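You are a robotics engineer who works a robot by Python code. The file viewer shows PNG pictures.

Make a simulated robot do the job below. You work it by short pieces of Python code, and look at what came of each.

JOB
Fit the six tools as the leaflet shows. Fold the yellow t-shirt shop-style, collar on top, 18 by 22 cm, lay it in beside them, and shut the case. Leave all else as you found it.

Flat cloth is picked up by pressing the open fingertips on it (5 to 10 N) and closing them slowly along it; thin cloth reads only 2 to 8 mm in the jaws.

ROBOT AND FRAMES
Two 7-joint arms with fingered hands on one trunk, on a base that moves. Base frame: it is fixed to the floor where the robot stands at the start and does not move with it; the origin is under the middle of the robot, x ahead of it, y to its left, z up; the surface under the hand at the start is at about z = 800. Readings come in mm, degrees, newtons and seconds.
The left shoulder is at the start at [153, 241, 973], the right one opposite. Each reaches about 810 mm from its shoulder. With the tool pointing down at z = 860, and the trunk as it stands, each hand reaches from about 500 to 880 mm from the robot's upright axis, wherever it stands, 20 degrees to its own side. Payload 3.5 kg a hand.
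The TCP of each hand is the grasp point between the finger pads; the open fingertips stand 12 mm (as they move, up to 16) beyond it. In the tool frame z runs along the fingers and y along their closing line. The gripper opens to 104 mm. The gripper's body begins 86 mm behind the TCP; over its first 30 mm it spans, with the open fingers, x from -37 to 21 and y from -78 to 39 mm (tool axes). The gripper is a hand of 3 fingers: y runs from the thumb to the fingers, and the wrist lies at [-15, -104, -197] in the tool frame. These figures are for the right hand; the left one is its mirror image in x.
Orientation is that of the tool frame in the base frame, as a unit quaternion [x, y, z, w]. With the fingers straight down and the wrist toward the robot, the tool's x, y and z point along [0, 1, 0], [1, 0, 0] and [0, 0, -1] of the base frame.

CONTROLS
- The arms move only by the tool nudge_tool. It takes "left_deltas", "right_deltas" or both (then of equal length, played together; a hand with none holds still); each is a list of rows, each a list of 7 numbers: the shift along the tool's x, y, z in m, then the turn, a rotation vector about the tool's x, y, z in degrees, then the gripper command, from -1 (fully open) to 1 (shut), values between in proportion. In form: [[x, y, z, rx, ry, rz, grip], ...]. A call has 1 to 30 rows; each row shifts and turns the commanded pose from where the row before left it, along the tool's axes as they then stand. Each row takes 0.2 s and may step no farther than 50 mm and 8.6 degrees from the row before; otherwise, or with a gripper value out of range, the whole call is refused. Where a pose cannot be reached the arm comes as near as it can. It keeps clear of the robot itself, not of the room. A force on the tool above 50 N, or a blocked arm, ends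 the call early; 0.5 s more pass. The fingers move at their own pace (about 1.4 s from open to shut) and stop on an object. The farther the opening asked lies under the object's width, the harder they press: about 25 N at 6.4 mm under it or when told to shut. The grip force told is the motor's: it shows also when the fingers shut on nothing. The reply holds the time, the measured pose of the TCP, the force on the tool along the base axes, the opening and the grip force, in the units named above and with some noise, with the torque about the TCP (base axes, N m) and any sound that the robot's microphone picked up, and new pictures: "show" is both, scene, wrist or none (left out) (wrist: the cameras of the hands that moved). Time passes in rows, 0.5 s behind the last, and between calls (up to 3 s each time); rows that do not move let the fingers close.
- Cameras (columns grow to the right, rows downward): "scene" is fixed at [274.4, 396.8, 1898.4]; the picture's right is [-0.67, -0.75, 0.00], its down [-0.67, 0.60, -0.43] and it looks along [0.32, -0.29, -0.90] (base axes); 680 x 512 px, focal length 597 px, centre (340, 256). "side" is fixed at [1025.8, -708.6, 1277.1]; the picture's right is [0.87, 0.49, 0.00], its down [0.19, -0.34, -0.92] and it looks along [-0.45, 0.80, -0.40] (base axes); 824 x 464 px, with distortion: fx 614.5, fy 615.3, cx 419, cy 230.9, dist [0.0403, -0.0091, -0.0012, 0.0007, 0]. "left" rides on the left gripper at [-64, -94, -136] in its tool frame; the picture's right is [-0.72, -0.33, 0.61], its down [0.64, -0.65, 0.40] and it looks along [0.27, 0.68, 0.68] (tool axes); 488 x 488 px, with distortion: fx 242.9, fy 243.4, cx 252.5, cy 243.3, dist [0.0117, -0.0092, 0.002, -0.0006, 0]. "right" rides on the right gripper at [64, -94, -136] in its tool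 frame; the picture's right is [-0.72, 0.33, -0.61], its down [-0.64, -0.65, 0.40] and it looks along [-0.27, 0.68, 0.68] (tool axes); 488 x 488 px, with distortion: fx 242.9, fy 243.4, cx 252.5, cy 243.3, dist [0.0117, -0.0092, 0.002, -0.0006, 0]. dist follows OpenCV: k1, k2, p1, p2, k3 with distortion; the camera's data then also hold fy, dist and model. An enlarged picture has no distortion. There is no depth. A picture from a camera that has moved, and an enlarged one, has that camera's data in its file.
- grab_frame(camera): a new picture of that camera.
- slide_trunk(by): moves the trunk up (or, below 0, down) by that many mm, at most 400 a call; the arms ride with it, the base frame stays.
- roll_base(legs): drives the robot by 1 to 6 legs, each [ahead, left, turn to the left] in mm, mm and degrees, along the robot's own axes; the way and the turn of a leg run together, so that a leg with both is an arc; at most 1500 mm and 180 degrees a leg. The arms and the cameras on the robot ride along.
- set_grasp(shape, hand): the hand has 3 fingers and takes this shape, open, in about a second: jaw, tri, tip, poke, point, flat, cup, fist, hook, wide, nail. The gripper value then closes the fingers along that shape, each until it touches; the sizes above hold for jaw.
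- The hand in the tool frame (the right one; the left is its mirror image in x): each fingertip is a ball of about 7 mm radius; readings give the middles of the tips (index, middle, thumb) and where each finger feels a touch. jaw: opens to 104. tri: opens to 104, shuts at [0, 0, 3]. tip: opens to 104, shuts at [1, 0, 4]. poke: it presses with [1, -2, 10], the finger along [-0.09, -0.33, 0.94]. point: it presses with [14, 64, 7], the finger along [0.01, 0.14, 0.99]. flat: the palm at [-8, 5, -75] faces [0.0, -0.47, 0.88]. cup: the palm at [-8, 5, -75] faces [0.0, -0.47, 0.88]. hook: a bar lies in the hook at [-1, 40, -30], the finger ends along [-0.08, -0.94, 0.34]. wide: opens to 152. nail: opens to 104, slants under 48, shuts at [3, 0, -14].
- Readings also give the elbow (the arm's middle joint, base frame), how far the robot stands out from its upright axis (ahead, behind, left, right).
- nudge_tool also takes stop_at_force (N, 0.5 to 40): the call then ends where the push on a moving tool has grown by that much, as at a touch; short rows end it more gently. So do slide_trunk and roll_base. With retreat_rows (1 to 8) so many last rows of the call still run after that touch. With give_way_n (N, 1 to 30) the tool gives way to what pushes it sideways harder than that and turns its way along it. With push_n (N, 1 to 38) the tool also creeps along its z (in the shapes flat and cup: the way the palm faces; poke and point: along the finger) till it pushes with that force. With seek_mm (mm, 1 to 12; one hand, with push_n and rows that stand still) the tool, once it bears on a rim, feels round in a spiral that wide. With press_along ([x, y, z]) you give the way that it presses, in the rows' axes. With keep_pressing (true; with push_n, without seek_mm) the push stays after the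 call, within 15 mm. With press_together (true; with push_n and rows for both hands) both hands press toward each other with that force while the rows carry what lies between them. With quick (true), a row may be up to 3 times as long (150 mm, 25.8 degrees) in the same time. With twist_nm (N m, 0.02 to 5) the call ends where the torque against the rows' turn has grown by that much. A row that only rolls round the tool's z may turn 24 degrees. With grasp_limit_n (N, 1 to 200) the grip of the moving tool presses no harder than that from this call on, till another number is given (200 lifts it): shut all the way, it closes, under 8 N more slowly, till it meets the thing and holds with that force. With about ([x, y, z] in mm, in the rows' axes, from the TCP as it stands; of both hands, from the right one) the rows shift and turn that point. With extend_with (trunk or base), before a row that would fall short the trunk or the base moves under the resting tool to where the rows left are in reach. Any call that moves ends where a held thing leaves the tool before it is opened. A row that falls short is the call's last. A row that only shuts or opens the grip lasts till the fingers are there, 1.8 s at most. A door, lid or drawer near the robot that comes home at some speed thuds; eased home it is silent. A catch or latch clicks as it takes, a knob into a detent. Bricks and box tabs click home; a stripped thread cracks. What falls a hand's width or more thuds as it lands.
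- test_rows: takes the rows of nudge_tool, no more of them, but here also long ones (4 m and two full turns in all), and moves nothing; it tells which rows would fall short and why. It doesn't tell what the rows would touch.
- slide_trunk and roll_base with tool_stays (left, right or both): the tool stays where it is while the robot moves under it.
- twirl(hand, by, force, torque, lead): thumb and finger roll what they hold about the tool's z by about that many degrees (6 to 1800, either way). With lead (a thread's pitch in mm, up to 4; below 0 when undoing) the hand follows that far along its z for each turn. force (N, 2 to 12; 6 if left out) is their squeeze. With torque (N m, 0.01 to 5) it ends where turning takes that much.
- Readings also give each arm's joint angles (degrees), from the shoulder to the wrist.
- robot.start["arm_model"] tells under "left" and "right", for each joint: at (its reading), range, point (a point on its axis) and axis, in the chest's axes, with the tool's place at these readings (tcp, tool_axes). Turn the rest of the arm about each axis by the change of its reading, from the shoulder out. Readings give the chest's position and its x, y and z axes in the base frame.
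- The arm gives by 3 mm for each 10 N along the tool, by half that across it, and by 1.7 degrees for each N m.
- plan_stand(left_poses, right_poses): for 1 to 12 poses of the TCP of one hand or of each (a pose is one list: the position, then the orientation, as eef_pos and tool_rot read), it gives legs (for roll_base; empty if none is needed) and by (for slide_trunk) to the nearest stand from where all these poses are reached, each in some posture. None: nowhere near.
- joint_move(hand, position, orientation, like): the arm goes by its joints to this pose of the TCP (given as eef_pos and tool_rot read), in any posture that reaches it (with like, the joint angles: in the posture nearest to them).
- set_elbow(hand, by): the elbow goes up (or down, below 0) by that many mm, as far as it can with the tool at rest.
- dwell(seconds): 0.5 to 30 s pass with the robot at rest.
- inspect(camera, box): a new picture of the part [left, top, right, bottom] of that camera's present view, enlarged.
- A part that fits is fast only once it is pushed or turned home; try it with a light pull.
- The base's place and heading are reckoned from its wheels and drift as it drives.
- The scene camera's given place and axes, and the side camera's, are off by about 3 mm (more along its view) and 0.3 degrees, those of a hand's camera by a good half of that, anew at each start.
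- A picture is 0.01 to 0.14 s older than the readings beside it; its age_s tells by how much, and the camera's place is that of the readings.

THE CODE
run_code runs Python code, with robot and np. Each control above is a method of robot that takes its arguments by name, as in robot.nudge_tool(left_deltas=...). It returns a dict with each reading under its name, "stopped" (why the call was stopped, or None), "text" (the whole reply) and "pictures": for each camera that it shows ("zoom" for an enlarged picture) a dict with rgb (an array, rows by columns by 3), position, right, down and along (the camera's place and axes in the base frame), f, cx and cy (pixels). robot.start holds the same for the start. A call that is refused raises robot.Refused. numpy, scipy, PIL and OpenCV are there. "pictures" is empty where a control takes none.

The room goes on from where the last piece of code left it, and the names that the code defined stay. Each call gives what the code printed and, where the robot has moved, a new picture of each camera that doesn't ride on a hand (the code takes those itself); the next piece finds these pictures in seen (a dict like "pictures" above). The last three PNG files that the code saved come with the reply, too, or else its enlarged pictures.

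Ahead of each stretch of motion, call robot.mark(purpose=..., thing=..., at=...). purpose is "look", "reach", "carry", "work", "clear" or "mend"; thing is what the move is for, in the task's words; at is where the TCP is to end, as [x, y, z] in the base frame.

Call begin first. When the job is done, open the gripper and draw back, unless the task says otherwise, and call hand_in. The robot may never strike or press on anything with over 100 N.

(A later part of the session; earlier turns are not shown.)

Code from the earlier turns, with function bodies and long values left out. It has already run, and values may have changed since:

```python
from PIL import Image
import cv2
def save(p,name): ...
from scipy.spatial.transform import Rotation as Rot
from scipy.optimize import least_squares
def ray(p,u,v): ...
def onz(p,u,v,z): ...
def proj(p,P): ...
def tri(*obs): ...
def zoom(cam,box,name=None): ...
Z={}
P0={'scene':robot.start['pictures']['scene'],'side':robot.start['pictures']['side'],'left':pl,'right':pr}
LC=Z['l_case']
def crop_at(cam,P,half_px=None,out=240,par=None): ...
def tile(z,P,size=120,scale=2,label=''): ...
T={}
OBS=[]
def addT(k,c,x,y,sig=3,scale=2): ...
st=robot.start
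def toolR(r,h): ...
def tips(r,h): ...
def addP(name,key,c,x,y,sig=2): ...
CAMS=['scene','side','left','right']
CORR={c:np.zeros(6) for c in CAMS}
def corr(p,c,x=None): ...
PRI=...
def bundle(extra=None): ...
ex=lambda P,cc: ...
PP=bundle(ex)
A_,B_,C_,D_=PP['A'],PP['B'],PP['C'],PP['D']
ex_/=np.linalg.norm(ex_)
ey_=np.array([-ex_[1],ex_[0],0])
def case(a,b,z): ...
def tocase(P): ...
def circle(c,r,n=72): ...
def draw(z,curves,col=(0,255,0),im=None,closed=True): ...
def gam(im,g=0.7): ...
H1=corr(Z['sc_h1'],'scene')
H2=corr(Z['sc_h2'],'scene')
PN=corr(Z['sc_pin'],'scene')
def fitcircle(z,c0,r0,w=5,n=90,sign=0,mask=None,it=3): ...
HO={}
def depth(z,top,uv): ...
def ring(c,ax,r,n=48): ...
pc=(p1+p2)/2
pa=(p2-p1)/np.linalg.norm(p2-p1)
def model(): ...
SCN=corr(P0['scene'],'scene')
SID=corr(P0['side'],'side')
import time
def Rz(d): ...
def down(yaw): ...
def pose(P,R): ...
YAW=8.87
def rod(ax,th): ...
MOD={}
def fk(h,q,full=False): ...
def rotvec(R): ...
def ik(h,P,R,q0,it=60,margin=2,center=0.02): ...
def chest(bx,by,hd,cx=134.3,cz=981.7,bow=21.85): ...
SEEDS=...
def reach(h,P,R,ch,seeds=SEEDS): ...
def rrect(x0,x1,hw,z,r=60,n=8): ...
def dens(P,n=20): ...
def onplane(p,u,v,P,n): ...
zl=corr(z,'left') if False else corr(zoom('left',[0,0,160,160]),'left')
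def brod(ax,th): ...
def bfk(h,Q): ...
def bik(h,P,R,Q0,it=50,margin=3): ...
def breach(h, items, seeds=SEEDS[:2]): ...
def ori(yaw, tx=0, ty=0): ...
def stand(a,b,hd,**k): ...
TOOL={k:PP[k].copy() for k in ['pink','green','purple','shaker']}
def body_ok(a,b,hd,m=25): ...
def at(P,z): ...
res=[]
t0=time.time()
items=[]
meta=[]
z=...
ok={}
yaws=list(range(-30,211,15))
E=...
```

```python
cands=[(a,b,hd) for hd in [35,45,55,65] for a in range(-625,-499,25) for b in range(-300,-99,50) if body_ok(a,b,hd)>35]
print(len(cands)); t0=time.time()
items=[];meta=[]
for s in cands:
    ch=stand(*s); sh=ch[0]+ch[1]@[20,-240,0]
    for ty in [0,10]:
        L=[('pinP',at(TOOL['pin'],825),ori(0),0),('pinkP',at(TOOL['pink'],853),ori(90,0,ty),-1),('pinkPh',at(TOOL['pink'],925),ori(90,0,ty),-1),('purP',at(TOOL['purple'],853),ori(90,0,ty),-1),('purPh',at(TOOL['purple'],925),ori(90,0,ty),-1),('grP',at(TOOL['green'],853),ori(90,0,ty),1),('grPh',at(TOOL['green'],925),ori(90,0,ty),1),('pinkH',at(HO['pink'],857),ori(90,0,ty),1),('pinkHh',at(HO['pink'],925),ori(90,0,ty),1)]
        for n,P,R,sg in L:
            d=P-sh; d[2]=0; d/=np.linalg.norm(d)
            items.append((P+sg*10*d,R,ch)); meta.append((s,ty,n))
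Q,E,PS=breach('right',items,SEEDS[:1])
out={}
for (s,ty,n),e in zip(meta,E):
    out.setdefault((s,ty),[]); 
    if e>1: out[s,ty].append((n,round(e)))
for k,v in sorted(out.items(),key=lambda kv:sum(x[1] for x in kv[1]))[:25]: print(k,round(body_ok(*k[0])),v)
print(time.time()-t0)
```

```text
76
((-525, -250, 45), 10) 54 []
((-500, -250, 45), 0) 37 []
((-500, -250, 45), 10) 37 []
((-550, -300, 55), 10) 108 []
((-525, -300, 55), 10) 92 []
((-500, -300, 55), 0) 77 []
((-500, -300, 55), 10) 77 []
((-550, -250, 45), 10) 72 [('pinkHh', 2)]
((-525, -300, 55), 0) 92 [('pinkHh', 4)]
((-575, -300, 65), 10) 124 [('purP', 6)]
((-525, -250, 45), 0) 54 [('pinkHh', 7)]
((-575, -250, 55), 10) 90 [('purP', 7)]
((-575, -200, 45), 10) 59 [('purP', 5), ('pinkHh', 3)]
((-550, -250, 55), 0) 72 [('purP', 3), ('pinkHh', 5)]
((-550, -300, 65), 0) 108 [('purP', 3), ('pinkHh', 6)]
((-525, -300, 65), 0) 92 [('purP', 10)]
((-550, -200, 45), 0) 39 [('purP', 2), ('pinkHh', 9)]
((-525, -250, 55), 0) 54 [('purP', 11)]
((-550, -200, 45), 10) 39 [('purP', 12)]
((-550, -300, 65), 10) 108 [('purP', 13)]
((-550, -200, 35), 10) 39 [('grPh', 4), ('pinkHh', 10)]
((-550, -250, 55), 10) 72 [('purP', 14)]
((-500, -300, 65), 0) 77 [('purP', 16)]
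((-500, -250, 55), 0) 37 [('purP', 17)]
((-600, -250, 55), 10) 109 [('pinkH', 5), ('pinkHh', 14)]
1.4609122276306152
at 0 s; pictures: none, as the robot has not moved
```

```python
def arc_leg(s0,s1):
    th=np.radians(s1[2]-s0[2]); d=Rz(-s0[2])[:2,:2]@(np.array(s1[:2])-s0[:2])
    V=np.eye(2) if abs(th)<1e-6 else np.array([[np.sin(th),-(1-np.cos(th))],[1-np.cos(th),np.sin(th)]])/th
    v=np.linalg.solve(V,d); return [float(v[0]),float(v[1]),float(np.degrees(th))]
def arc_path(s0,leg,n=20):
    out=[]
    for t in np.linspace(1e-6,1,n):
        th=np.radians(leg[2])*t
        V=np.eye(2) if abs(th)<1e-9 else np.array([[np.sin(th),-(1-np.cos(th))],[1-np.cos(th),np.sin(th)]])/th
        d=Rz(s0[2])[:2,:2]@V@(np.array(leg[:2])*t); out.append((s0[0]+d[0],s0[1]+d[1],s0[2]+leg[2]*t))
    return out
s0=(*tocase([-0.6,-0.3,0])[:2],-0.2-YAW); s1=(-495,-295,53)
leg=arc_leg(s0,s1); print(leg,[round(body_ok(*s)) for s in arc_path(s0,leg)])
print([tocase(onz(SCN,*uv,0)) for uv in [(680,190),(680,300),(680,400)]])
assert min(body_ok(*s) for s in arc_path(s0,leg))>40
Pe=case(s1[0],s1[1],0)+Rz(YAW+53)@np.array(st['right_eef_pos'])
robot.mark(purpose='reach',thing='rolling pin',at=[float(x) for x in Pe])
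r=robot.roll_base(legs=[leg]); print(r['text']); LAST=r
pr1=robot.grab_frame(camera='right')['pictures']['right']; save(pr1,'r.png')
pl1=robot.grab_frame(camera='left')['pictures']['left']; save(pl1,'l.png')
```

```text
[-116.44250540514017, -658.9209304459745, 62.07000000000001] [67, 83, 97, 107, 106, 103, 98, 92, 85, 76, 67, 61, 57, 54, 52, 52, 54, 58, 63, 70]
[array([ -533.6, -1024.4,     0. ]), array([-727.7, -619.4,    0. ]), array([-877.7, -306.2,    0. ])]
time: 4.0
left_eef_pos: [288.3, -105.8, 1019.5]
left_tool_rot: [0.249, 0.969, 0.0, 0.0]
left_ft_force: [0.1, 0.2, 1.1]
left_torque: [0.0, 0.03, -0.06]
left_width: 104.0
left_gripper_force: 0.0
left_shape: jaw
left_fingertips: [[-6.0, 58.0, 3.6], [11.4, 58.4, 3.5], [-0.8, -58.4, 2.0]]
left_joint angles: [132.6, 43.6, -56.1, 123.8, 92.6, -115.2, 77.3]
left_elbow: [16.3, -69.1, 1072.0]
right_eef_pos: [650.3, -256.0, 969.9]
right_tool_rot: [0.247, 0.969, 0.001, 0.0]
right_ft_force: [0.2, -0.2, 0.0]
right_torque: [0.0, -0.01, -0.04]
right_width: 103.7
right_gripper_force: 0.1
right_shape: jaw
right_fingertips: [[5.5, 58.0, 2.8], [-10.6, 59.7, 3.6], [-0.1, -58.8, 2.3]]
right_joint angles: [113.5, 47.9, -46.7, 125.4, 79.0, -115.2, 66.1]
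right_elbow: [792.4, -489.3, 999.9]
trunk travel left (down, up): [-75.0, 679.0]
robot x, y, heading: [220.0, -599.2, 61.2]
stands out: [584.0, 240.0, 504.0, 524.0]
chest position: [283.2, -480.3, 980.5]
chest axes: [[0.4452, 0.8144, -0.3721], [-0.8774, 0.4797, 0.0001], [0.1786, 0.3265, 0.9282]]
cut short: leg 1
at 4 s; pictures: scene, side, r.png, l.png
```

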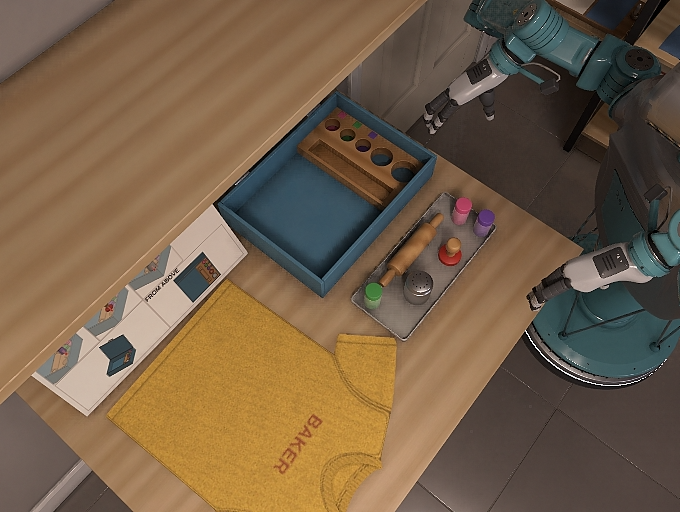

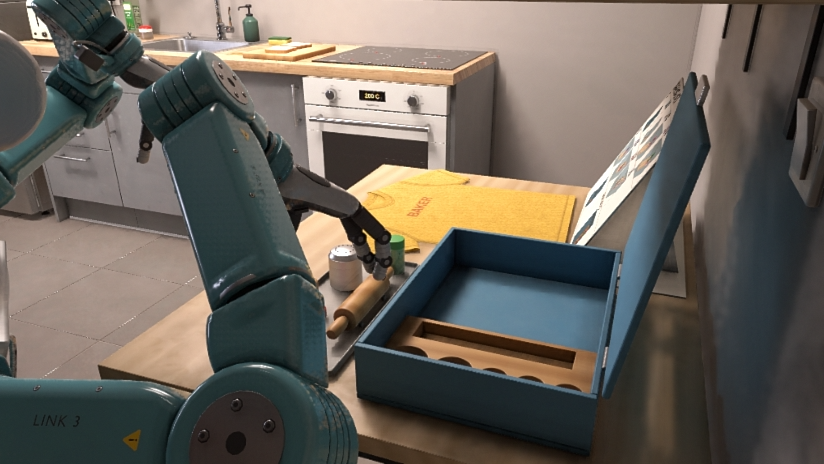

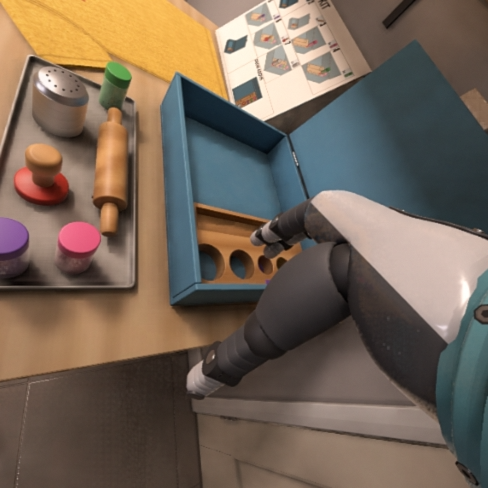

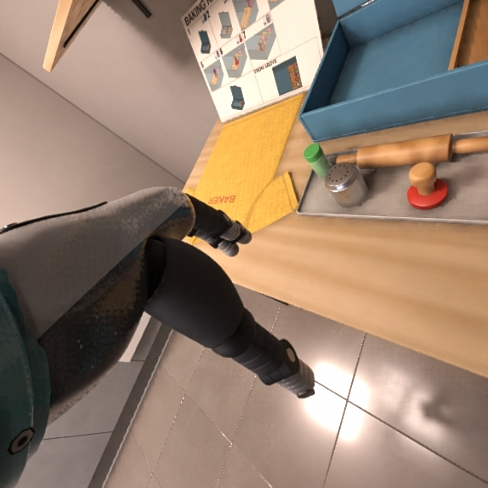

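```python
print(r['stopped'], [k for k in r.keys()])
z=zoom('right',[215,0,375,125],'z0.png')
z=zoom('left',[180,0,330,130],'z1.png')
Z['sc_shirt2']=zoom('scene',[95,272,415,512],'z2.png')
```

```text
None ['stopped', 'text', 'time', 'left_eef_pos', 'left_tool_rot', 'left_ft_force', 'left_torque', 'left_width', 'left_gripper_force', 'left_shape', 'left_fingertips', 'left_joint angles', 'left_elbow', 'right_eef_pos', 'right_tool_rot', 'right_ft_force', 'right_torque', 'right_width', 'right_gripper_force', 'right_shape', 'right_fingertips', 'right_joint angles', 'right_elbow', 'trunk travel left (down, up)', 'robot x, y, heading', 'stands out', 'chest position', 'chest axes', 'cut short', 'pictures']
at 4 s; pictures: z0.png, z1.png, z2.png
```

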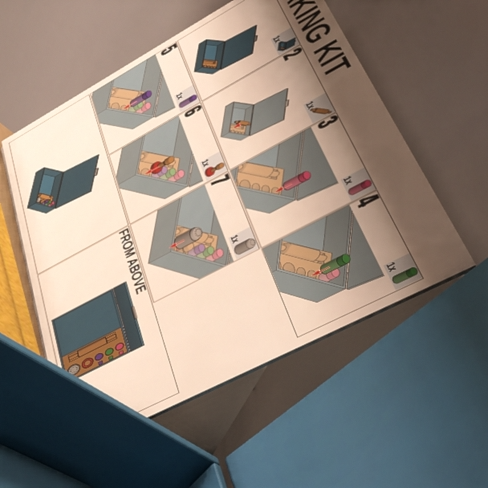

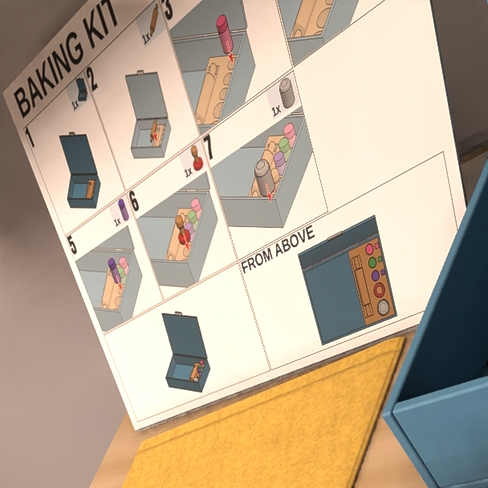

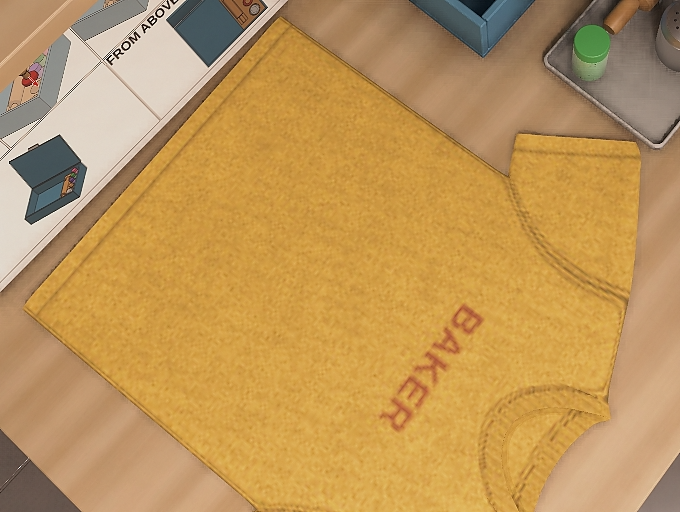

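```python
cur={'left':pl1,'right':pr1}
def mosaic(spec,size=200,scale=1.5,ncol=4,name='m.png',xf=lambda P:P):
    ims=[]
    for k,c,P in spec:
        P=xf(np.array(P,float))
        z=crop_at(c,P,par=cur.get(c)); im,o=tile(z,P,size=size,scale=scale,label=k+' '+c); T[k,c]=(z,o); ims.append(im)
    while len(ims)%ncol: ims.append(np.zeros_like(ims[0]))
    Image.fromarray(np.vstack([np.hstack(ims[i:i+ncol]) for i in range(0,len(ims),ncol)])).save(name)
mosaic([('pink','right',PP['pink']),('green','right',PP['green']),('shaker','right',PP['shaker']),('A','right',PP['A']),('C','right',PP['C']),('D','right',PP['D']),('green','left',PP['green']),('shaker','left',PP['shaker']),('C','left',PP['C'])],size=340,scale=1,ncol=3)
```

```text
at 4 s; pictures: m.png
```

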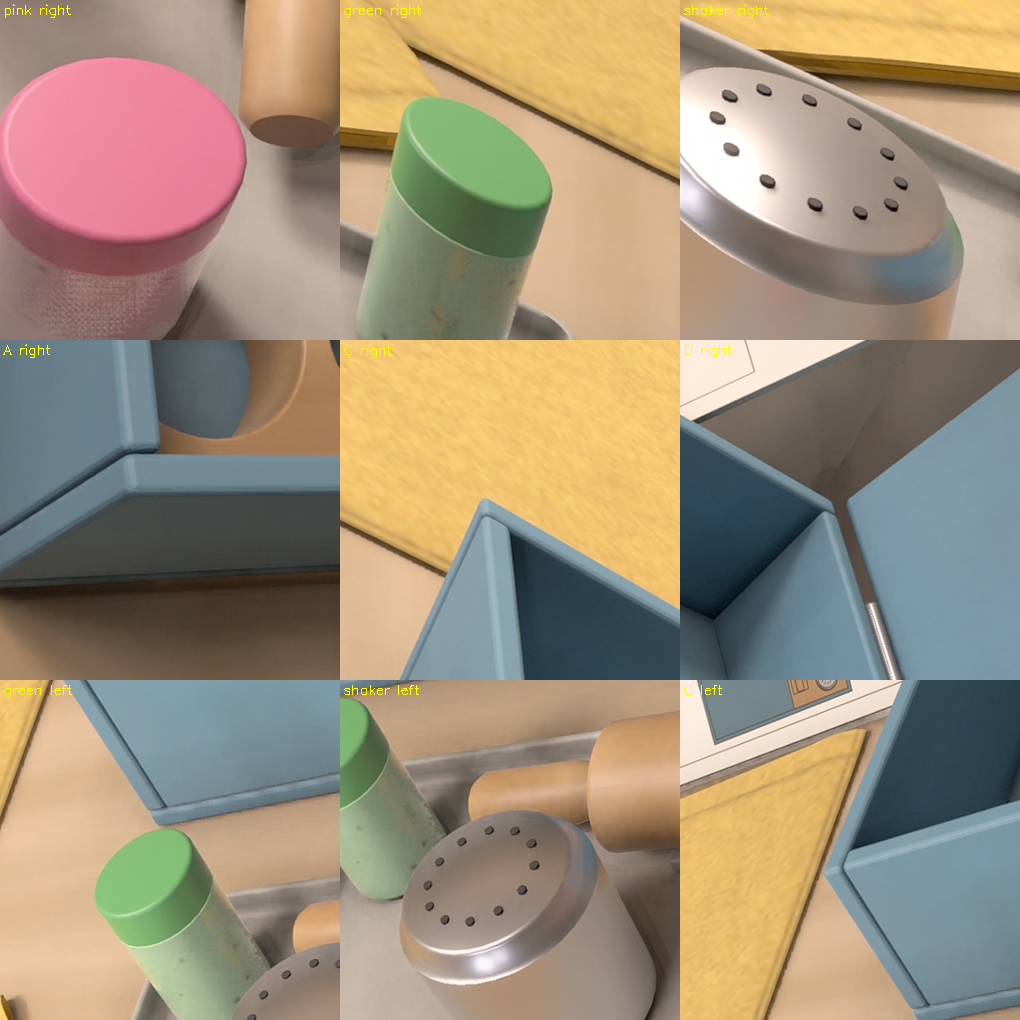

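```python
OBS=[o+(0,) if len(o)==6 else o for o in OBS]
EP={0:np.zeros(4),1:np.zeros(4)}; EPB={0:np.zeros(3),1:np.array([220,-599.2,0])}
def addE(name,c,x,y,ep,sig=2.5,key=None):
    z,o=T[key or name,c]; OBS.append((name,c,z,o[0]+x,o[1]+y,sig,ep))
for k,c,x,y in [('pink','right',122,145),('green','right',136,152),('shaker','right',129,149),('A','right',128,150),('C','right',144,158),('D','right',152,160),('green','left',144,192),('shaker','left',141.5,195),('C','left',146,191)]: addE(k,c,x,y,1)
def o2w(P,ep,e=None):
    e=EP[ep] if e is None else e
    return Rz(e[3])@(np.array(P,float)-EPB[ep])+EPB[ep]+e[:3]
def w2o(P,ep=None):
    ep=EPOCH if ep is None else ep; e=EP[ep]
    return Rz(-e[3])@(np.array(P,float)-EPB[ep]-e[:3])+EPB[ep]
def wcam(p,c,ep=None,x=None,e=None):
    ep=EPOCH if ep is None else ep
    q=corr(p,c,x)
    if c in('left','right'):
        e=EP[ep] if e is None else e
        q['position']=o2w(q['position'],ep,e); R=Rz(e[3])
        for k in['right','down','along']: q[k]=R@q[k]
    return q
EPOCH=1
def bundle2(extra=None,verbose=True):
    names=sorted({o[0] for o in OBS}); eps=[e for e in sorted(EP) if e>0]; n0=24+4*len(eps)
    X0=np.concatenate([CORR[c] for c in CAMS]+[EP[e] for e in eps]+[PP[n] if n in PP else tri(*[(wcam(o[2],o[1],o[6]),o[3],o[4]) for o in OBS if o[0]==n])[0] for n in names])
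    def res(X):
        cc={c:X[6*i:6*i+6] for i,c in enumerate(CAMS)}; ee={e:X[24+4*i:28+4*i] for i,e in enumerate(eps)}; ee[0]=np.zeros(4)
        P={n:X[n0+3*i:n0+3+3*i] for i,n in enumerate(names)}
        r=[cc[c]/np.array(PRI[c]) for c in CAMS]+[ee[e]/[20,20,0.7,2] for e in eps]
        for n,c,z,u,v,s,ep in OBS: r.append((proj(wcam(z,c,ep,cc[c],ee[ep]),P[n])[0]-[u,v])/s)
        if extra: r.append(extra(P,cc))
        return np.concatenate(r)
    s=least_squares(res,X0); X=s.x
    sd=np.sqrt(np.diag(np.linalg.inv(s.jac.T@s.jac)))
    for i,c in enumerate(CAMS): CORR[c]=X[6*i:6*i+6]; print(c,CORR[c].round(2),sd[6*i:6*i+6].round(2))
    for i,e in enumerate(eps): EP[e]=X[24+4*i:28+4*i]; print('ep',e,EP[e].round(2),sd[24+4*i:28+4*i].round(2))
    P={n:X[n0+3*i:n0+3+3*i] for i,n in enumerate(names)}
    if verbose:
        for i,n in enumerate(names): print(n,P[n].round(1),sd[n0+3*i:n0+3+3*i].round(1))
        print('res',s.fun[n0:].round(1))
    return P
PP_old=dict(PP)
PP=bundle2(ex)
```

```text
scene [ 0.99  2.56 -0.07 -0.2   0.04  0.02] [2.53 2.45 3.53 0.12 0.13 0.12]
side [-0.92  2.39 -0.01 -0.26  0.1   0.07] [2.17 2.1  3.52 0.11 0.13 0.13]
left [0.21 0.03 0.58 0.   0.02 0.14] [1.31 1.3  1.66 0.11 0.12 0.1 ]
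right [ 0.95 -1.15 -1.04  0.15 -0.07 -0.03] [1.3  1.29 1.66 0.12 0.11 0.12]
ep 1 [ 6.59 -3.34  0.12 -0.14] [1.79 2.07 0.59 0.13]
A [ 669.5 -226.9  872.7] [1.7 1.5 1.9]
B [ 935.7 -185.3  872.8] [2.4 1.7 1.9]
C [613.4 137.6 872.7] [1.7 1.5 1.9]
D [879.4 179.8 872.6] [2.4 1.7 1.9]
green [541.7  71.  861.6] [1.5 1.4 1.9]
greensq [ 859.5 -178.9  832.2] [2.4 1.6 2.1]
pink [ 556.9 -190.1  861.6] [1.6 1.4 1.9]
pinksq [ 902.1 -172.4  832.1] [2.5 1.6 2.1]
purple [ 508.  -203.6  861.7] [1.5 1.5 2. ]
purpsq [ 816.8 -185.6  832.3] [2.2 1.6 2.1]
shaker [497.   -6.2 864.8] [1.5 1.3 1.9]
res [ 0.1 -0.   0.2 -0.1 -0.3  0.7 -0.3 -0.  -0.3  0.2  0.1 -0.1 -0.2  0.1
  0.5 -0.4  0.5  0.4 -0.4  0.2  0.1 -0.   0.1 -0.4  0.  -0.2 -0.1  0.1
 -0.3  0.1  0.2 -0.6 -0.7  0.5  0.1 -0.1  0.3  0.4  0.3  1.5 -0.5  0.1
 -0.4 -0.9  0.1 -0.6  0.3 -0.   0.3  0.5  0.4  0.1 -0.2 -0.  -0.1 -0.4
 -0.  -0.3 -0.1  0.2 -0.2 -0.  -0.2 -0.3  0.   0.   0.3  0.3 -0.3 -0.
  0.4  0.1  0.1 -0.   0.3 -0.1 -0.2 -0.5 -0.1  0.   0.1  0.2 -0.  -0.1
  0.5  0.1 -0.2  0.   0.2 -0.1 -0.1 -0.3 -0.3]
at 4 s; pictures: none, as the robot has not moved
```

```python
from scipy.spatial.transform import Slerp
GRIP={'left':-1.,'right':-1.}
def g_of(w): return float(np.clip(1-2*w/104,-1,1))
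def wpose(h,r=None):
    r=r or LAST; return o2w(r[h+'_eef_pos'],EPOCH), Rz(EP[EPOCH][3])@toolR(r,h)
def wtips(h,r=None):
    r=r or LAST; P,R=wpose(h,r); return P+np.array(r[h+'_fingertips'])@R.T
def dense_path(P0_,R0_,g0,wps,fillet=30,n=40):
    # wps: list of (P,R or None,grip or None); returns arrays along the waypoint parameter
    Ps=[np.array(P0_,float)];Rs=[R0_];Gs=[g0]
    for w in wps:
        Ps.append(Ps[-1] if w[0] is None else np.array(w[0],float)); Rs.append(Rs[-1] if w[1] is None else w[1]); Gs.append(Gs[-1] if len(w)<3 or w[2] is None else w[2])
    Ps=np.array(Ps); K=len(wps); u=np.linspace(0,K,K*n+1)
    P=np.stack([np.interp(u,range(K+1),Ps[:,i]) for i in range(3)],1)
    L=np.linalg.norm(np.diff(Ps,axis=0),axis=1)
    for k in range(1,K):
        f=min(fillet,0.5*L[k-1],0.5*L[k])
        if f<0.5: continue
        ua,ub=k-f/L[k-1],k+f/L[k]; a=Ps[k]+(Ps[k-1]-Ps[k])*f/L[k-1]; b=Ps[k]+(Ps[k+1]-Ps[k])*f/L[k]
        m=(u>ua)&(u<ub); t=np.where(u[m]<k,0.5*(u[m]-ua)/(k-ua),0.5+0.5*(u[m]-k)/(ub-k))[:,None]
        P[m]=(1-t)**2*a+2*t*(1-t)*Ps[k]+t*t*b
    return u,P,Slerp(range(K+1),Rot.from_matrix(np.array(Rs))),np.interp(u,range(K+1),Gs)
def plan(paths,v=40,w=7.5,fillet=30,ease=True,nmin=1,start=None):
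    # paths: {hand: waypoints}; all hands have the same number of waypoints
    D={};cost=None
    for h,wps in paths.items():
        P0_,R0_=(start or {}).get(h) or wpose(h); u,P,S,G=dense_path(P0_,R0_,GRIP[h],wps,fillet); R=S(u)
        c=np.maximum(np.linalg.norm(np.diff(P,axis=0),axis=1)/v,np.degrees((R[:-1].inv()*R[1:]).magnitude())/w)
        c=np.maximum(c,np.abs(np.diff(G))/0.3)+1e-6
        cost=c if cost is None else np.maximum(cost,c); D[h]=(P,S,G,P0_,R0_)
    s=np.concatenate([[0],np.cumsum(cost)]); tot=s[-1]
    N=max(nmin,int(np.ceil(tot+(1.3 if ease and tot>1.5 else 0))))
    wt=np.ones(N)
    if ease and N>=3: wt[0]=0.55; wt[-1]=0.35; wt[-2]=0.8
    si=np.cumsum(wt)/wt.sum()*tot; ui=np.clip(np.interp(si,s,u),0,u[-1]); out={}
    for h,(P,S,G,Pp,Rp) in D.items():
        rows=[]
        for x in ui:
            Pn=np.array([np.interp(x,u,P[:,i]) for i in range(3)]); Rn=S(x).as_matrix()
            rows.append([float(a) for a in list(Rp.T@(Pn-Pp)/1000)+list(np.degrees(rotvec(Rp.T@Rn)))+[np.interp(x,u,G)]]); Pp,Rp=Pn,Rn
        out[h+'_deltas']=rows
    return out
def brief(r,hands):
    for h in hands:
        P,R=wpose(h,r); yv=R[:,1]
        print(h,'W',P.round(1),'case',tocase(P),'yaw %.1f'%(np.degrees(np.arctan2(yv[1],yv[0]))-YAW),'z',(Rz(-YAW)@R[:,2]).round(3),'F',r[h+'_ft_force'],'T',r[h+'_torque'],'w',r[h+'_width'],'gf',r[h+'_gripper_force'],'\n   tips',r[h+'_fingertips'],'q',r[h+'_joint angles'],'elb',tocase(o2w(r[h+'_elbow'],EPOCH)))
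    known=('time','left_eef','right_eef','left_tool','right_tool','left_ft_force:','right_ft_force:','left_torque','right_torque','left_width','right_width','left_gripper','right_gripper','left_shape','right_shape','left_fingertips','right_fingertips','left_joint','right_joint','left_elbow','right_elbow','trunk travel','robot x','stands out','chest ')
    ex_l=[l for l in r['text'].split('\n') if not l.startswith(known)]
    print('  t',r.get('time'),'stopped:',r['stopped'],ex_l)
def run(rows,quiet=False,**kw):
    global LAST
    hs=[k.split('_')[0] for k in rows]; n=len(next(iter(rows.values())))
    nch=int(np.ceil(n/30)); sz=int(np.ceil(n/nch))
    for i in range(0,n,sz):
        r=robot.nudge_tool(**{k:v[i:i+sz] for k,v in rows.items()},**kw); LAST=r
        for h in hs: GRIP[h]=rows[h+'_deltas'][i:i+sz][-1][6]
        if r['stopped']: break
    if not quiet: print('rows',n); brief(r,hs)
    return r
def test(rows):
    n=len(next(iter(rows.values()))); r=robot.test_rows(**{k:v[:30] for k,v in rows.items()}); print('test',n,'rows:',r['text']); return r
def mark(p,thing,P): robot.mark(purpose=p,thing=thing,at=[float(round(x,1)) for x in w2o(P)])
def hold(h,g,n=1): return {h+'_deltas':[[0,0,0,0,0,0,float(g)]]*n}
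def grab(c,name=None):
    p=robot.grab_frame(camera=c)['pictures'][c]; cur[c]=p
    if name: save(p,name)
    return p
pinyaw=98.54-90-YAW
Ppin=at(TOOL['pin'],828)
rows=plan({'right':[(at(Ppin,915),ori(pinyaw),g_of(62)),(Ppin,None,None)]},v=35)
print(np.array(rows['right_deltas']).round(3)); t=test(rows)
```

```text
[[ 1.300e-02  1.000e-02  4.000e-03  7.000e-03 -6.000e-03  3.996e+00
  -9.390e-01]
 [ 2.500e-02  1.600e-02  8.000e-03  1.200e-02 -1.100e-02  7.266e+00
  -8.270e-01]
 [ 2.700e-02  1.300e-02  8.000e-03  1.200e-02 -1.100e-02  7.266e+00
  -7.160e-01]
 [ 2.900e-02  9.000e-03  8.000e-03  1.200e-02 -1.100e-02  7.266e+00
  -6.050e-01]
 [ 3.000e-02  6.000e-03  8.000e-03  1.200e-02 -1.100e-02  7.266e+00
  -4.940e-01]
 [ 3.000e-02  2.000e-03  8.000e-03  1.200e-02 -1.100e-02  7.266e+00
  -3.820e-01]
 [ 3.000e-02 -2.000e-03  8.000e-03  1.200e-02 -1.100e-02  7.266e+00
  -2.710e-01]
 [ 1.900e-02 -4.000e-03  1.900e-02  9.000e-03 -8.000e-03  5.130e+00
  -1.920e-01]
 [ 2.000e-03 -1.000e-03  3.400e-02  0.000e+00  0.000e+00  0.000e+00
  -1.920e-01]
 [ 0.000e+00  0.000e+00  2.700e-02  0.000e+00  0.000e+00  0.000e+00
  -1.920e-01]
 [ 0.000e+00  0.000e+00  1.200e-02  0.000e+00  0.000e+00  0.000e+00
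  -1.920e-01]]
test 11 rows: every row is in reach
right fingertips at the last pose, as now bent (base frame): [[616.0, -41.0, 824.0], [620.0, -58.0, 823.0], [502.0, -65.0, 825.0]]
at 4 s; pictures: scene, side
```

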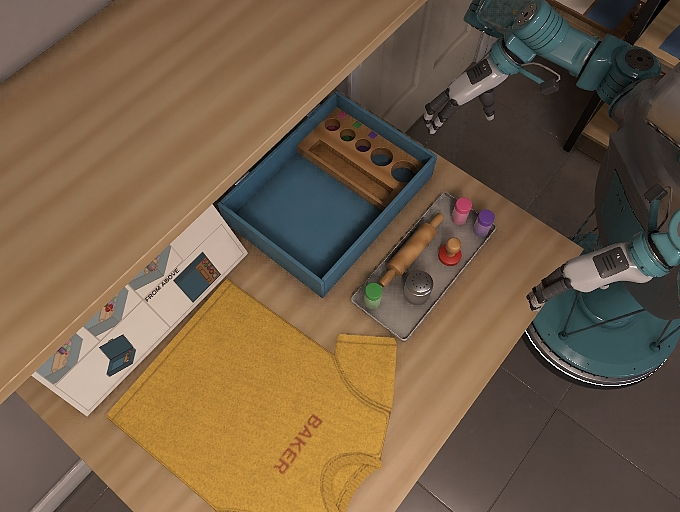

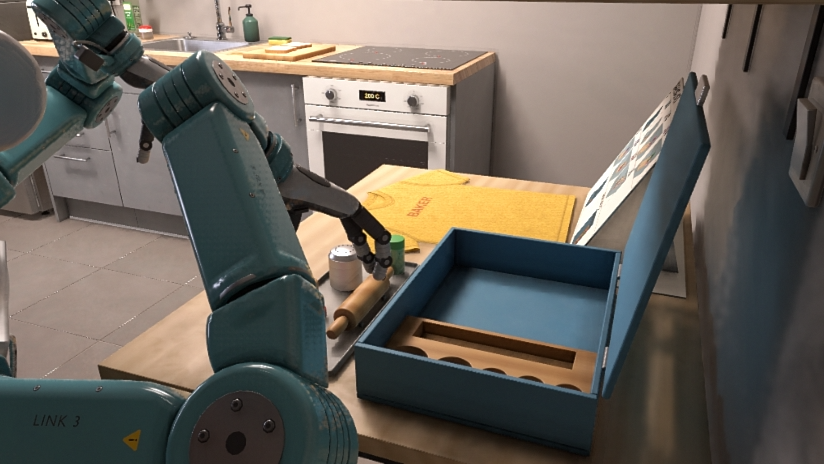

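```python
mark('reach','rolling pin',Ppin)
r=run(rows)
p=grab('right','r.png')
```

```text
rows 11
right W [569.9 -61.6 827.7] case [-72.8 178.9 827.7] yaw -0.2 z [ 0.001 -0.002 -1.   ] F [0.0, -0.8, 1.2] T [-0.01, 0.02, 0.04] w 60.9 gf 0.1 
   tips [[6.0, 37.5, 3.7], [-10.1, 37.7, 4.5], [-0.2, -37.6, 2.5]] q [127.6, 0.7, -103.8, 73.9, 78.1, -102.1, 121.3] elb [ -53.8  -82.4 1052.5]
  t 6.6 stopped: None ["right joints allow a turn about the tool's z of: [40.0, -180.0]"]
at 7 s; pictures: scene, side, r.png
```

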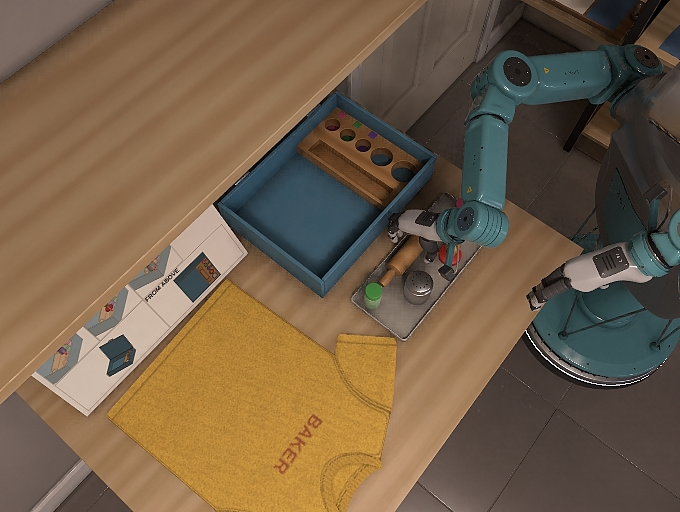

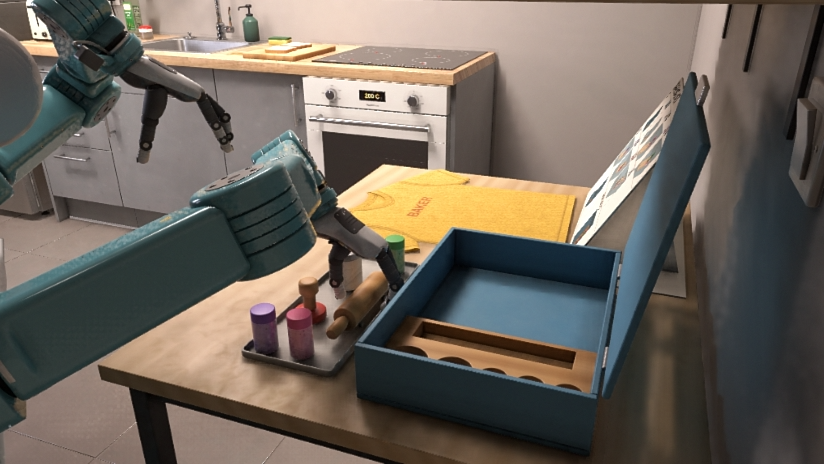

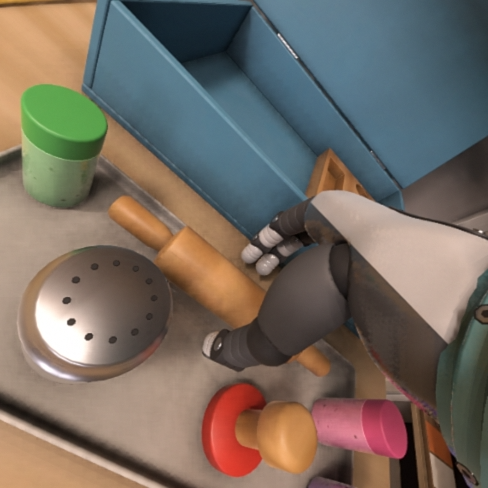

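```python
print(r['text'])
W=wcam(p,'right')
big=zoom('right',[0,0,488,488]); Wb=wcam(big,'right')
im=draw(W,model(),im=gam(p['rgb'],0.9))
for Q in wtips('right'):
    u,v=proj(W,Q)[0]; rr=7*W['f']/((Q-W['position'])@W['along']); cv2.circle(im,(int(u*16),int(v*16)),int(rr*16),(255,0,0),1,cv2.LINE_AA,4)
Image.fromarray(cv2.resize(im,None,fx=2,fy=2,interpolation=cv2.INTER_CUBIC)).save('z0.png')
```

```text
time: 6.6
left_eef_pos: [288.6, -105.8, 1019.4]
left_tool_rot: [0.247, 0.969, 0.0, -0.001]
left_ft_force: [-0.1, -0.3, 0.4]
left_torque: [-0.01, -0.01, 0.0]
left_width: 104.0
left_gripper_force: 0.0
left_shape: jaw
left_fingertips: [[-6.0, 58.0, 3.6], [11.4, 58.4, 3.5], [-0.8, -58.4, 2.0]]
left_joint angles: [131.8, 43.8, -56.4, 124.2, 92.1, -114.7, 77.3]
left_elbow: [16.1, -68.9, 1077.2]
right_eef_pos: [562.0, -57.4, 827.6]
right_tool_rot: [0.651, 0.759, 0.0, 0.001]
right_ft_force: [0.0, -0.8, 1.2]
right_torque: [-0.01, 0.02, 0.04]
right_width: 60.9
right_gripper_force: 0.1
right_shape: jaw
right_fingertips: [[6.0, 37.5, 3.7], [-10.1, 37.7, 4.5], [-0.2, -37.6, 2.5]]
right_joint angles: [127.6, 0.7, -103.8, 73.9, 78.1, -102.1, 121.3]
right_elbow: [622.0, -312.4, 1052.4]
right joints allow a turn about the tool's z of: [40.0, -180.0]
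trunk travel left (down, up): [-75.0, 679.0]
robot x, y, heading: [220.3, -599.4, 61.2]
stands out: [687.0, 240.0, 505.0, 299.0]
chest position: [282.7, -482.0, 983.9]
chest axes: [[0.4459, 0.816, -0.3678], [-0.8775, 0.4795, 0.0], [0.1763, 0.3227, 0.9299]]
at 7 s; pictures: z0.png
```

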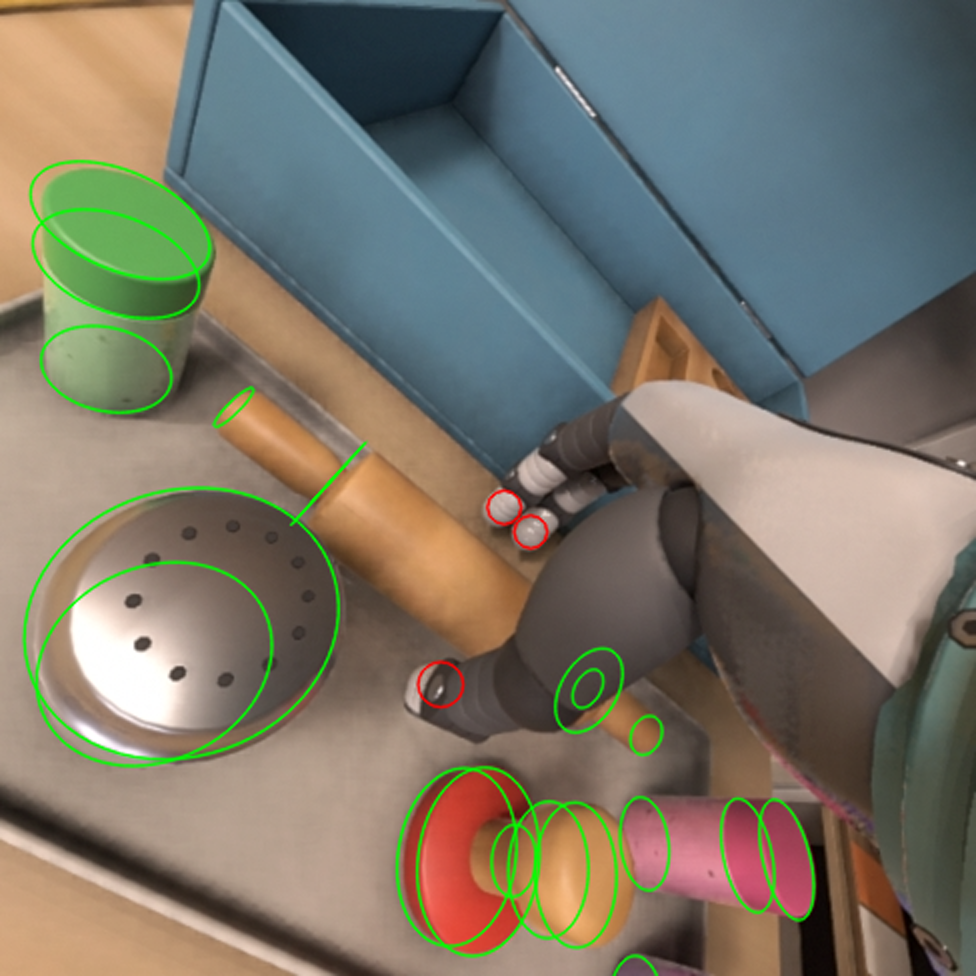

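```python
hp=(np.array([(233,526),(272,538),(298,562),(308,596),(299,633),(270,664),(226,680),(178,673),(143,643),(134,600),(152,560),(190,534)])+.5)/2-.5
A=np.zeros((2,2));b=np.zeros(2)
for i in range(6):
    d=hp[i+6]-hp[i]; d/=np.linalg.norm(d); M=np.eye(2)-np.outer(d,d); A+=M;b+=M@hp[i]
uv=np.linalg.solve(A,b); print(uv,proj(W,PP['shaker']))
OBS.append(('shaker','right',p,uv[0],uv[1],0.7,1))
zg=crop_at('right',PP['green'],par=W); 
zg=zoom('right',[10,65,120,175]); Wg=wcam(zg,'right'); c,rr=fitcircle(Wg,PP['green']+[0,-1,-0.7],15.5,w=14); print(c,rr)
Image.fromarray(draw(Wg,[circle(c,rr)])).save('z0.png')
uvg=proj(Wg,c+[0,0,0.7])[0]; OBS.append(('green','right',zg,uvg[0],uvg[1],4,1))
PP=bundle2(ex)
```

```text
[114.55946862 298.81636744] [[109.30423558 297.14626741]]
[543.33869638  69.98096848 860.9064405 ] 15.65347803923749
scene [ 1.44  2.45  1.49 -0.21  0.07  0.03] [2.48 2.45 3.24 0.12 0.12 0.12]
side [-1.86  1.57  2.14 -0.24  0.07  0.1 ] [1.92 1.92 2.52 0.11 0.13 0.13]
left [ 0.59 -0.05 -0.15  0.01  0.04  0.14] [1.2  1.18 1.49 0.11 0.12 0.1 ]
right [ 0.66 -0.85 -1.92  0.15 -0.04 -0.02] [1.08 0.96 1.14 0.11 0.1  0.11]
ep 1 [ 5.87 -2.01  0.06 -0.14] [1.45 1.24 0.59 0.13]
A [ 667.9 -226.6  873.7] [0.9 0.7 1.7]
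B [ 933.6 -185.3  873.8] [1.4 0.9 1.7]
C [612.1 136.9 873.7] [1.1 1.1 1.7]
D [877.4 178.9 873.6] [1.5 1.3 1.7]
green [540.7  70.5 862.8] [1.  0.9 1.6]
greensq [ 857.4 -178.8  833.5] [1.3 0.8 1.8]
pink [ 555.7 -189.8  862.8] [0.8 0.7 1.7]
pinksq [ 899.8 -172.3  833.4] [1.4 0.8 1.8]
purple [ 506.8 -203.3  862.8] [0.8 0.8 1.7]
purpsq [ 814.8 -185.4  833.5] [1.2 0.8 1.8]
shaker [495.9  -6.5 865.9] [1.  0.9 1.6]
res [-0.   0.1  0.1 -0.2 -0.4  0.7 -0.4 -0.1 -0.3  0.2  0.1 -0.  -0.2  0.1
  0.6 -0.4  0.5  0.4 -0.4  0.3  0.1 -0.   0.1 -0.5 -0.  -0.1 -0.2  0.1
 -0.3 -0.   0.3 -0.6 -0.7  0.6  0.1 -0.1  0.4  0.4  0.3  1.3 -0.4  0.1
 -0.5 -1.1  0.2 -0.6  0.3  0.1  0.4  0.6  0.4  0.1 -0.2 -0.  -0.1 -0.4
 -0.  -0.3 -0.1  0.2 -0.1 -0.  -0.3 -0.3  0.   0.   0.3  0.3 -0.3 -0.
  0.6  0.  -0.1 -0.1  0.4  0.  -0.2 -0.5 -0.1  0.2  0.2  0.   0.1 -0.1
  0.5  0.1  0.1 -0.2 -0.5  0.4 -0.1 -0.   0.2 -0.1 -0.2 -0.3 -0.3]
at 7 s; pictures: z0.png
```

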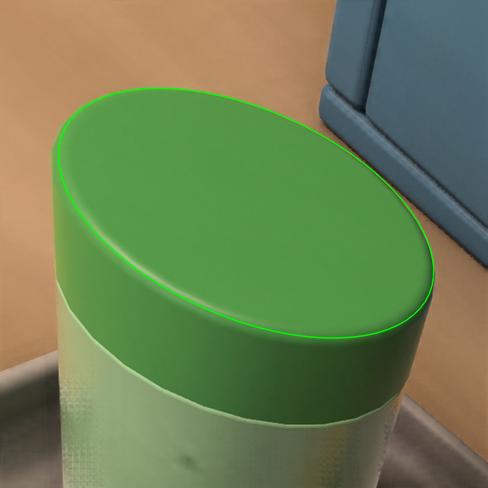

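```python
HOuv={k:proj(H1,HO[k])[0] for k in ['pink','green','purple','stamp','shaker']}
slot_uv=[(165,63),(96,132),(545,445),(613,372)]
def refresh():
    global A_,ex_,ey_,YAW,H1,H2,PN,SCN,SID,ZR,pc,pa
    A_=PP['A']; e=(PP['B']-A_+PP['D']-PP['C']); e2=(PP['C']-A_+PP['D']-PP['B'])
    YAW=0.5*(np.degrees(np.arctan2(e[1],e[0]))+np.degrees(np.arctan2(e2[1],e2[0]))-90)
    ex_=Rz(YAW)[:,0]; ey_=Rz(YAW)[:,1]
    H1=corr(Z['sc_h1'],'scene');H2=corr(Z['sc_h2'],'scene');PN=corr(Z['sc_pin'],'scene');SCN=corr(P0['scene'],'scene');SID=corr(P0['side'],'side')
    ZR=PP['greensq'][2]-0.2
    for k,uv in HOuv.items(): HO[k]=onz(H1,*uv,ZR)
    HO['pin']=np.mean([onz(H2,*uv,ZR) for uv in slot_uv],0)
    D_t=corr(Z['side_tray'],'side');R_t=corr(Z['r_tray'],'right');LC_=corr(LC,'left')
    for k in ['pink','green','purple','shaker']: TOOL[k]=PP[k].copy()
    p1=tri((PN,457,66),(D_t,414,314),(R_t,343,239))[0]; p2=onz(PN,101,477,p1[2]); pc=(p1+p2)/2; pa=(p2-p1)/np.linalg.norm(p2-p1); TOOL['pin']=pc
    TOOL['stamp']=tri((PN,537,232),(D_t,349,158),(R_t,195,253))[0]
    print('YAW',YAW); 
    for k in TOOL: print(k,TOOL[k].round(1),tocase(TOOL[k]),'->',HO[k].round(1),tocase(HO[k]))
refresh()
print(np.degrees(np.arctan2(pa[1],pa[0])),tocase(wpose('right')[0]))
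P,R=wpose('right'); Ppin=at(TOOL['pin'],828.5)
mark('reach','rolling pin',Ppin)
d=R.T@(Ppin-P)/1000
r=run({'right_deltas':[[float(d[0]),float(d[1]),float(d[2]),0,0,0,g_of(46)],[0,0,0,0,0,0,g_of(24)],[0,0,0,0,0,0,g_of(24)]]},grasp_limit_n=15)
```

```text
YAW 8.834905615666223
pink [ 555.7 -189.8  862.8] [-105.3   53.5  862.8] -> [ 894.1 -138.4  833.3] [237.1  52.4 833.3]
green [540.7  70.5 862.8] [-80.1 313.1 862.8] -> [ 851.7 -144.9  833.3] [194.1  52.4 833.3]
purple [ 506.8 -203.3  862.8] [-155.6   47.7  862.8] -> [ 809.1 -151.5  833.3] [151.1  52.5 833.3]
shaker [495.9  -6.5 865.9] [-136.2  243.9  865.9] -> [ 702.7 -169.9  833.3] [ 43.1  50.7 833.3]
stamp [ 508.2 -112.1  862.8] [-140.2  137.6  862.8] -> [ 760.9 -160.9  833.3] [102.   50.6 833.3]
pin [565.  -59.7 822. ] [-76.1 180.7 822. ] -> [782.1 -89.4 833.3] [133.9 118.  833.3]
98.69547727478461 [-72.  179.5 827.7]
rows 3
right W [564.  -59.4 828.2] case [-77.  181.1 828.2] yaw -0.2 z [ 0.001 -0.002 -1.   ] F [2.2, 0.8, 1.2] T [-0.01, -0.03, -0.01] w 29.8 gf 14.9 
   tips [[5.9, 22.0, 3.6], [-11.2, 22.0, 3.7], [0.7, -23.2, 2.7]] q [127.6, 0.0, -103.5, 73.4, 78.1, -102.4, 121.3] elb [ -57.1  -85.1 1054.3]
  t 8.1 stopped: None ['left_mean force: [0.01, -0.11, -0.02]', 'right_mean force: [1.59, 0.68, 0.74]', 'right_touch: [[6.4, 16.4, 5.0], [-10.3, 17.3, 4.7], [-0.3, -18.4, 4.8]]', "right joints allow a turn about the tool's z of: [40.0, -180.0]"]
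at 8 s; pictures: scene, side
```

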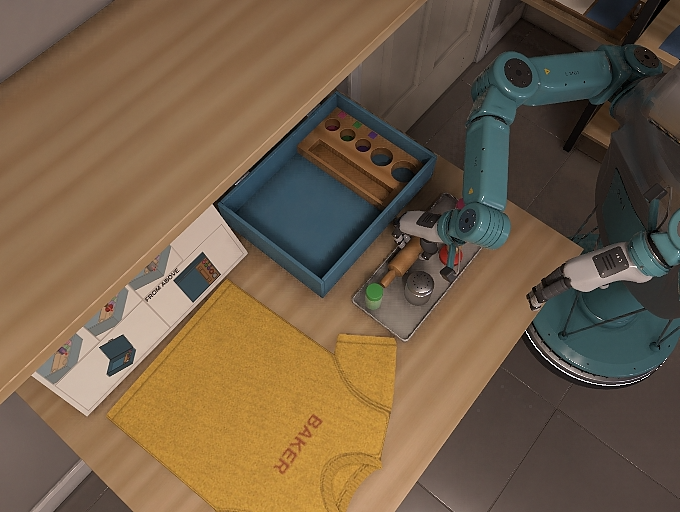

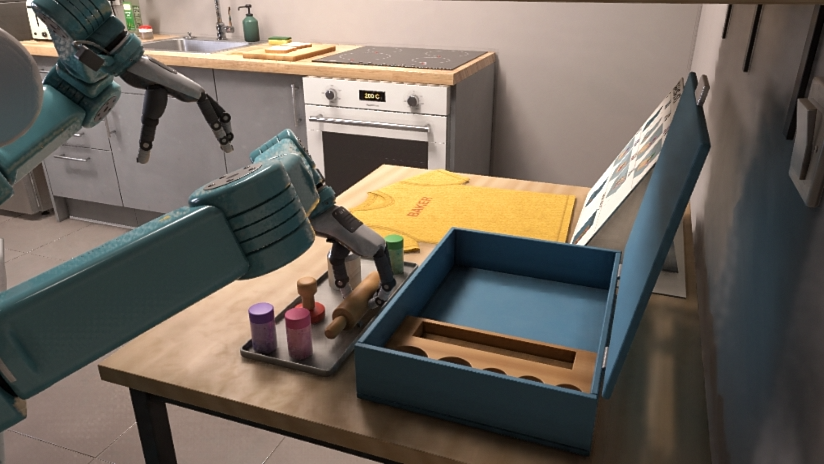

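```python
P,R=wpose('right'); Ph=at(HO['pin'],866)
rows=plan({'right':[(at(P,918),None,None),(at(Ph,918),ori(90),None),(Ph,None,None)]},v=35,fillet=25)
t=test(rows)
if 'every row' in t['text']:
    mark('carry','rolling pin',Ph)
    r=run(rows)
    p=grab('right'); z=zoom('right',[60,100,400,440],'z0.png'); Z['pin_r']=z
    Z['pin_s']=zoom('scene',[285,100,445,220],'z1.png')
```

```text
test 18 rows: every row is in reach
right fingertips at the last pose, as now bent (base frame): [[764.0, -65.0, 862.0], [781.0, -62.0, 862.0], [777.0, -108.0, 863.0]]
rows 18
right W [780.9 -89.3 864.5] case [132.7 118.2 864.5] yaw 89.9 z [-0.004 -0.002 -1.   ] F [-0.4, -0.3, -0.6] T [0.0, 0.01, 0.03] w 28.9 gf 15.0 
   tips [[5.6, 21.0, 4.7], [-11.2, 22.0, 3.7], [0.7, -23.2, 2.7]] q [122.2, 42.9, -89.1, 71.7, 100.3, -63.4, -9.0] elb [  79.5 -253.3 1013.8]
  t 12.1 stopped: None ['right_touch: [[5.2, 17.1, 5.2], [-10.9, 17.3, 5.0], [0.1, -18.5, 4.8]]', "right joints allow a turn about the tool's z of: [130.0, -40.0]"]
at 12 s; pictures: scene, side, z0.png, z1.png
```

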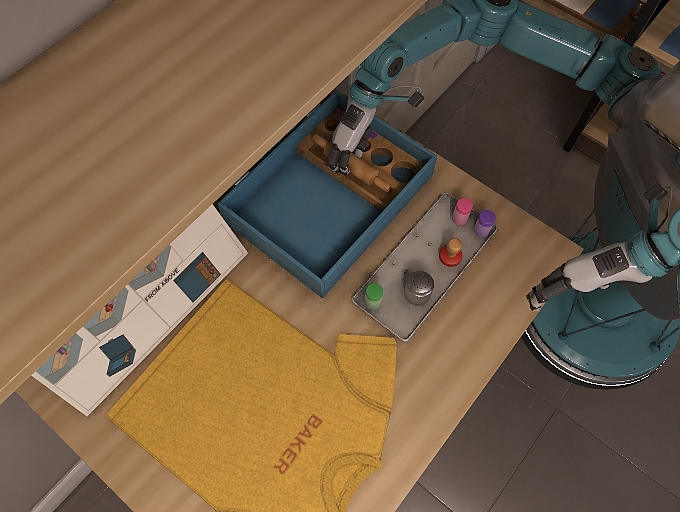

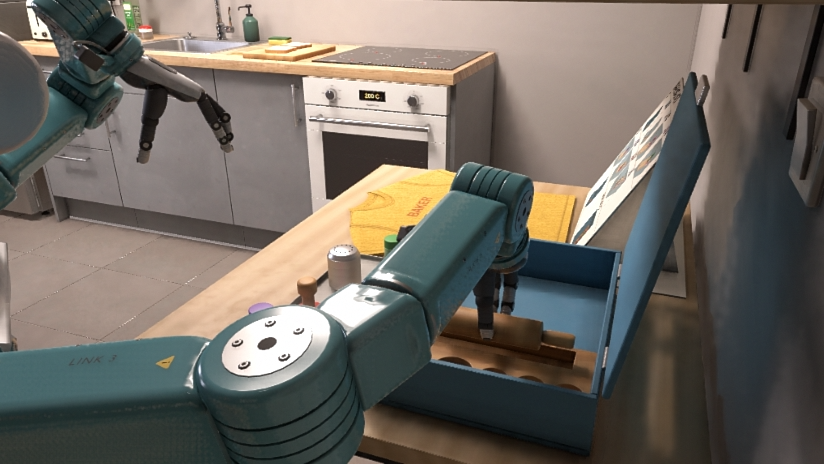

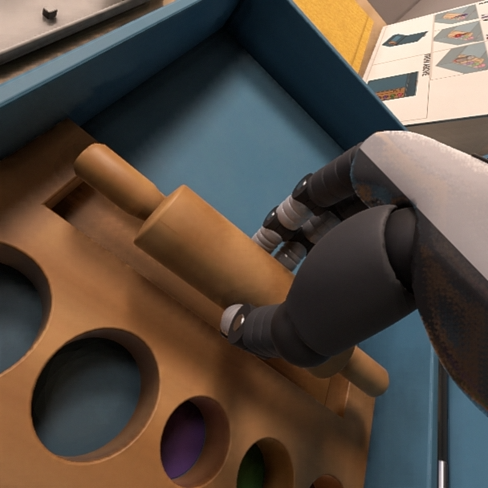

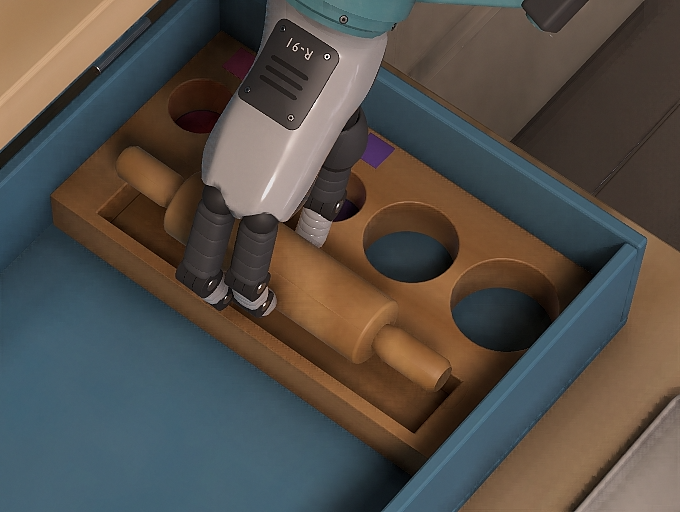

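```python
Z['pin_d']=zoom('side',[470,290,607,367])
V=[wcam(Z['pin_r'],'right'),wcam(Z['pin_s'],'scene'),wcam(Z['pin_d'],'side')]
P,R=wpose('right'); c=P+R@[0,-0.6,6]; ax=R[:,0]
slot=np.array([onz(H2,*uv,ZR) for uv in slot_uv])
def pinmodel(c,ax): 
    return [ring(c+s*ax,ax,r) for s,r in [(-98.5,8),(-59,17.3),(59,17.3),(98.5,8)]]
for i,z in enumerate(V):
    im=draw(z,pinmodel(c,ax),im=gam(z['rgb'])); im=draw(z,[slot]+[circle(HO[k],r_) for k,r_ in [('purple',17.2),('stamp',24.2),('shaker',27)]],(0,255,255),im)
    Image.fromarray(cv2.resize(im,None,fx=1.5,fy=1.5,interpolation=cv2.INTER_CUBIC)).save(f'z{i}.png')
print(tocase(c))
```

```text
[132.7 117.6 858.5]
at 12 s; pictures: z0.png, z1.png, z2.png
```

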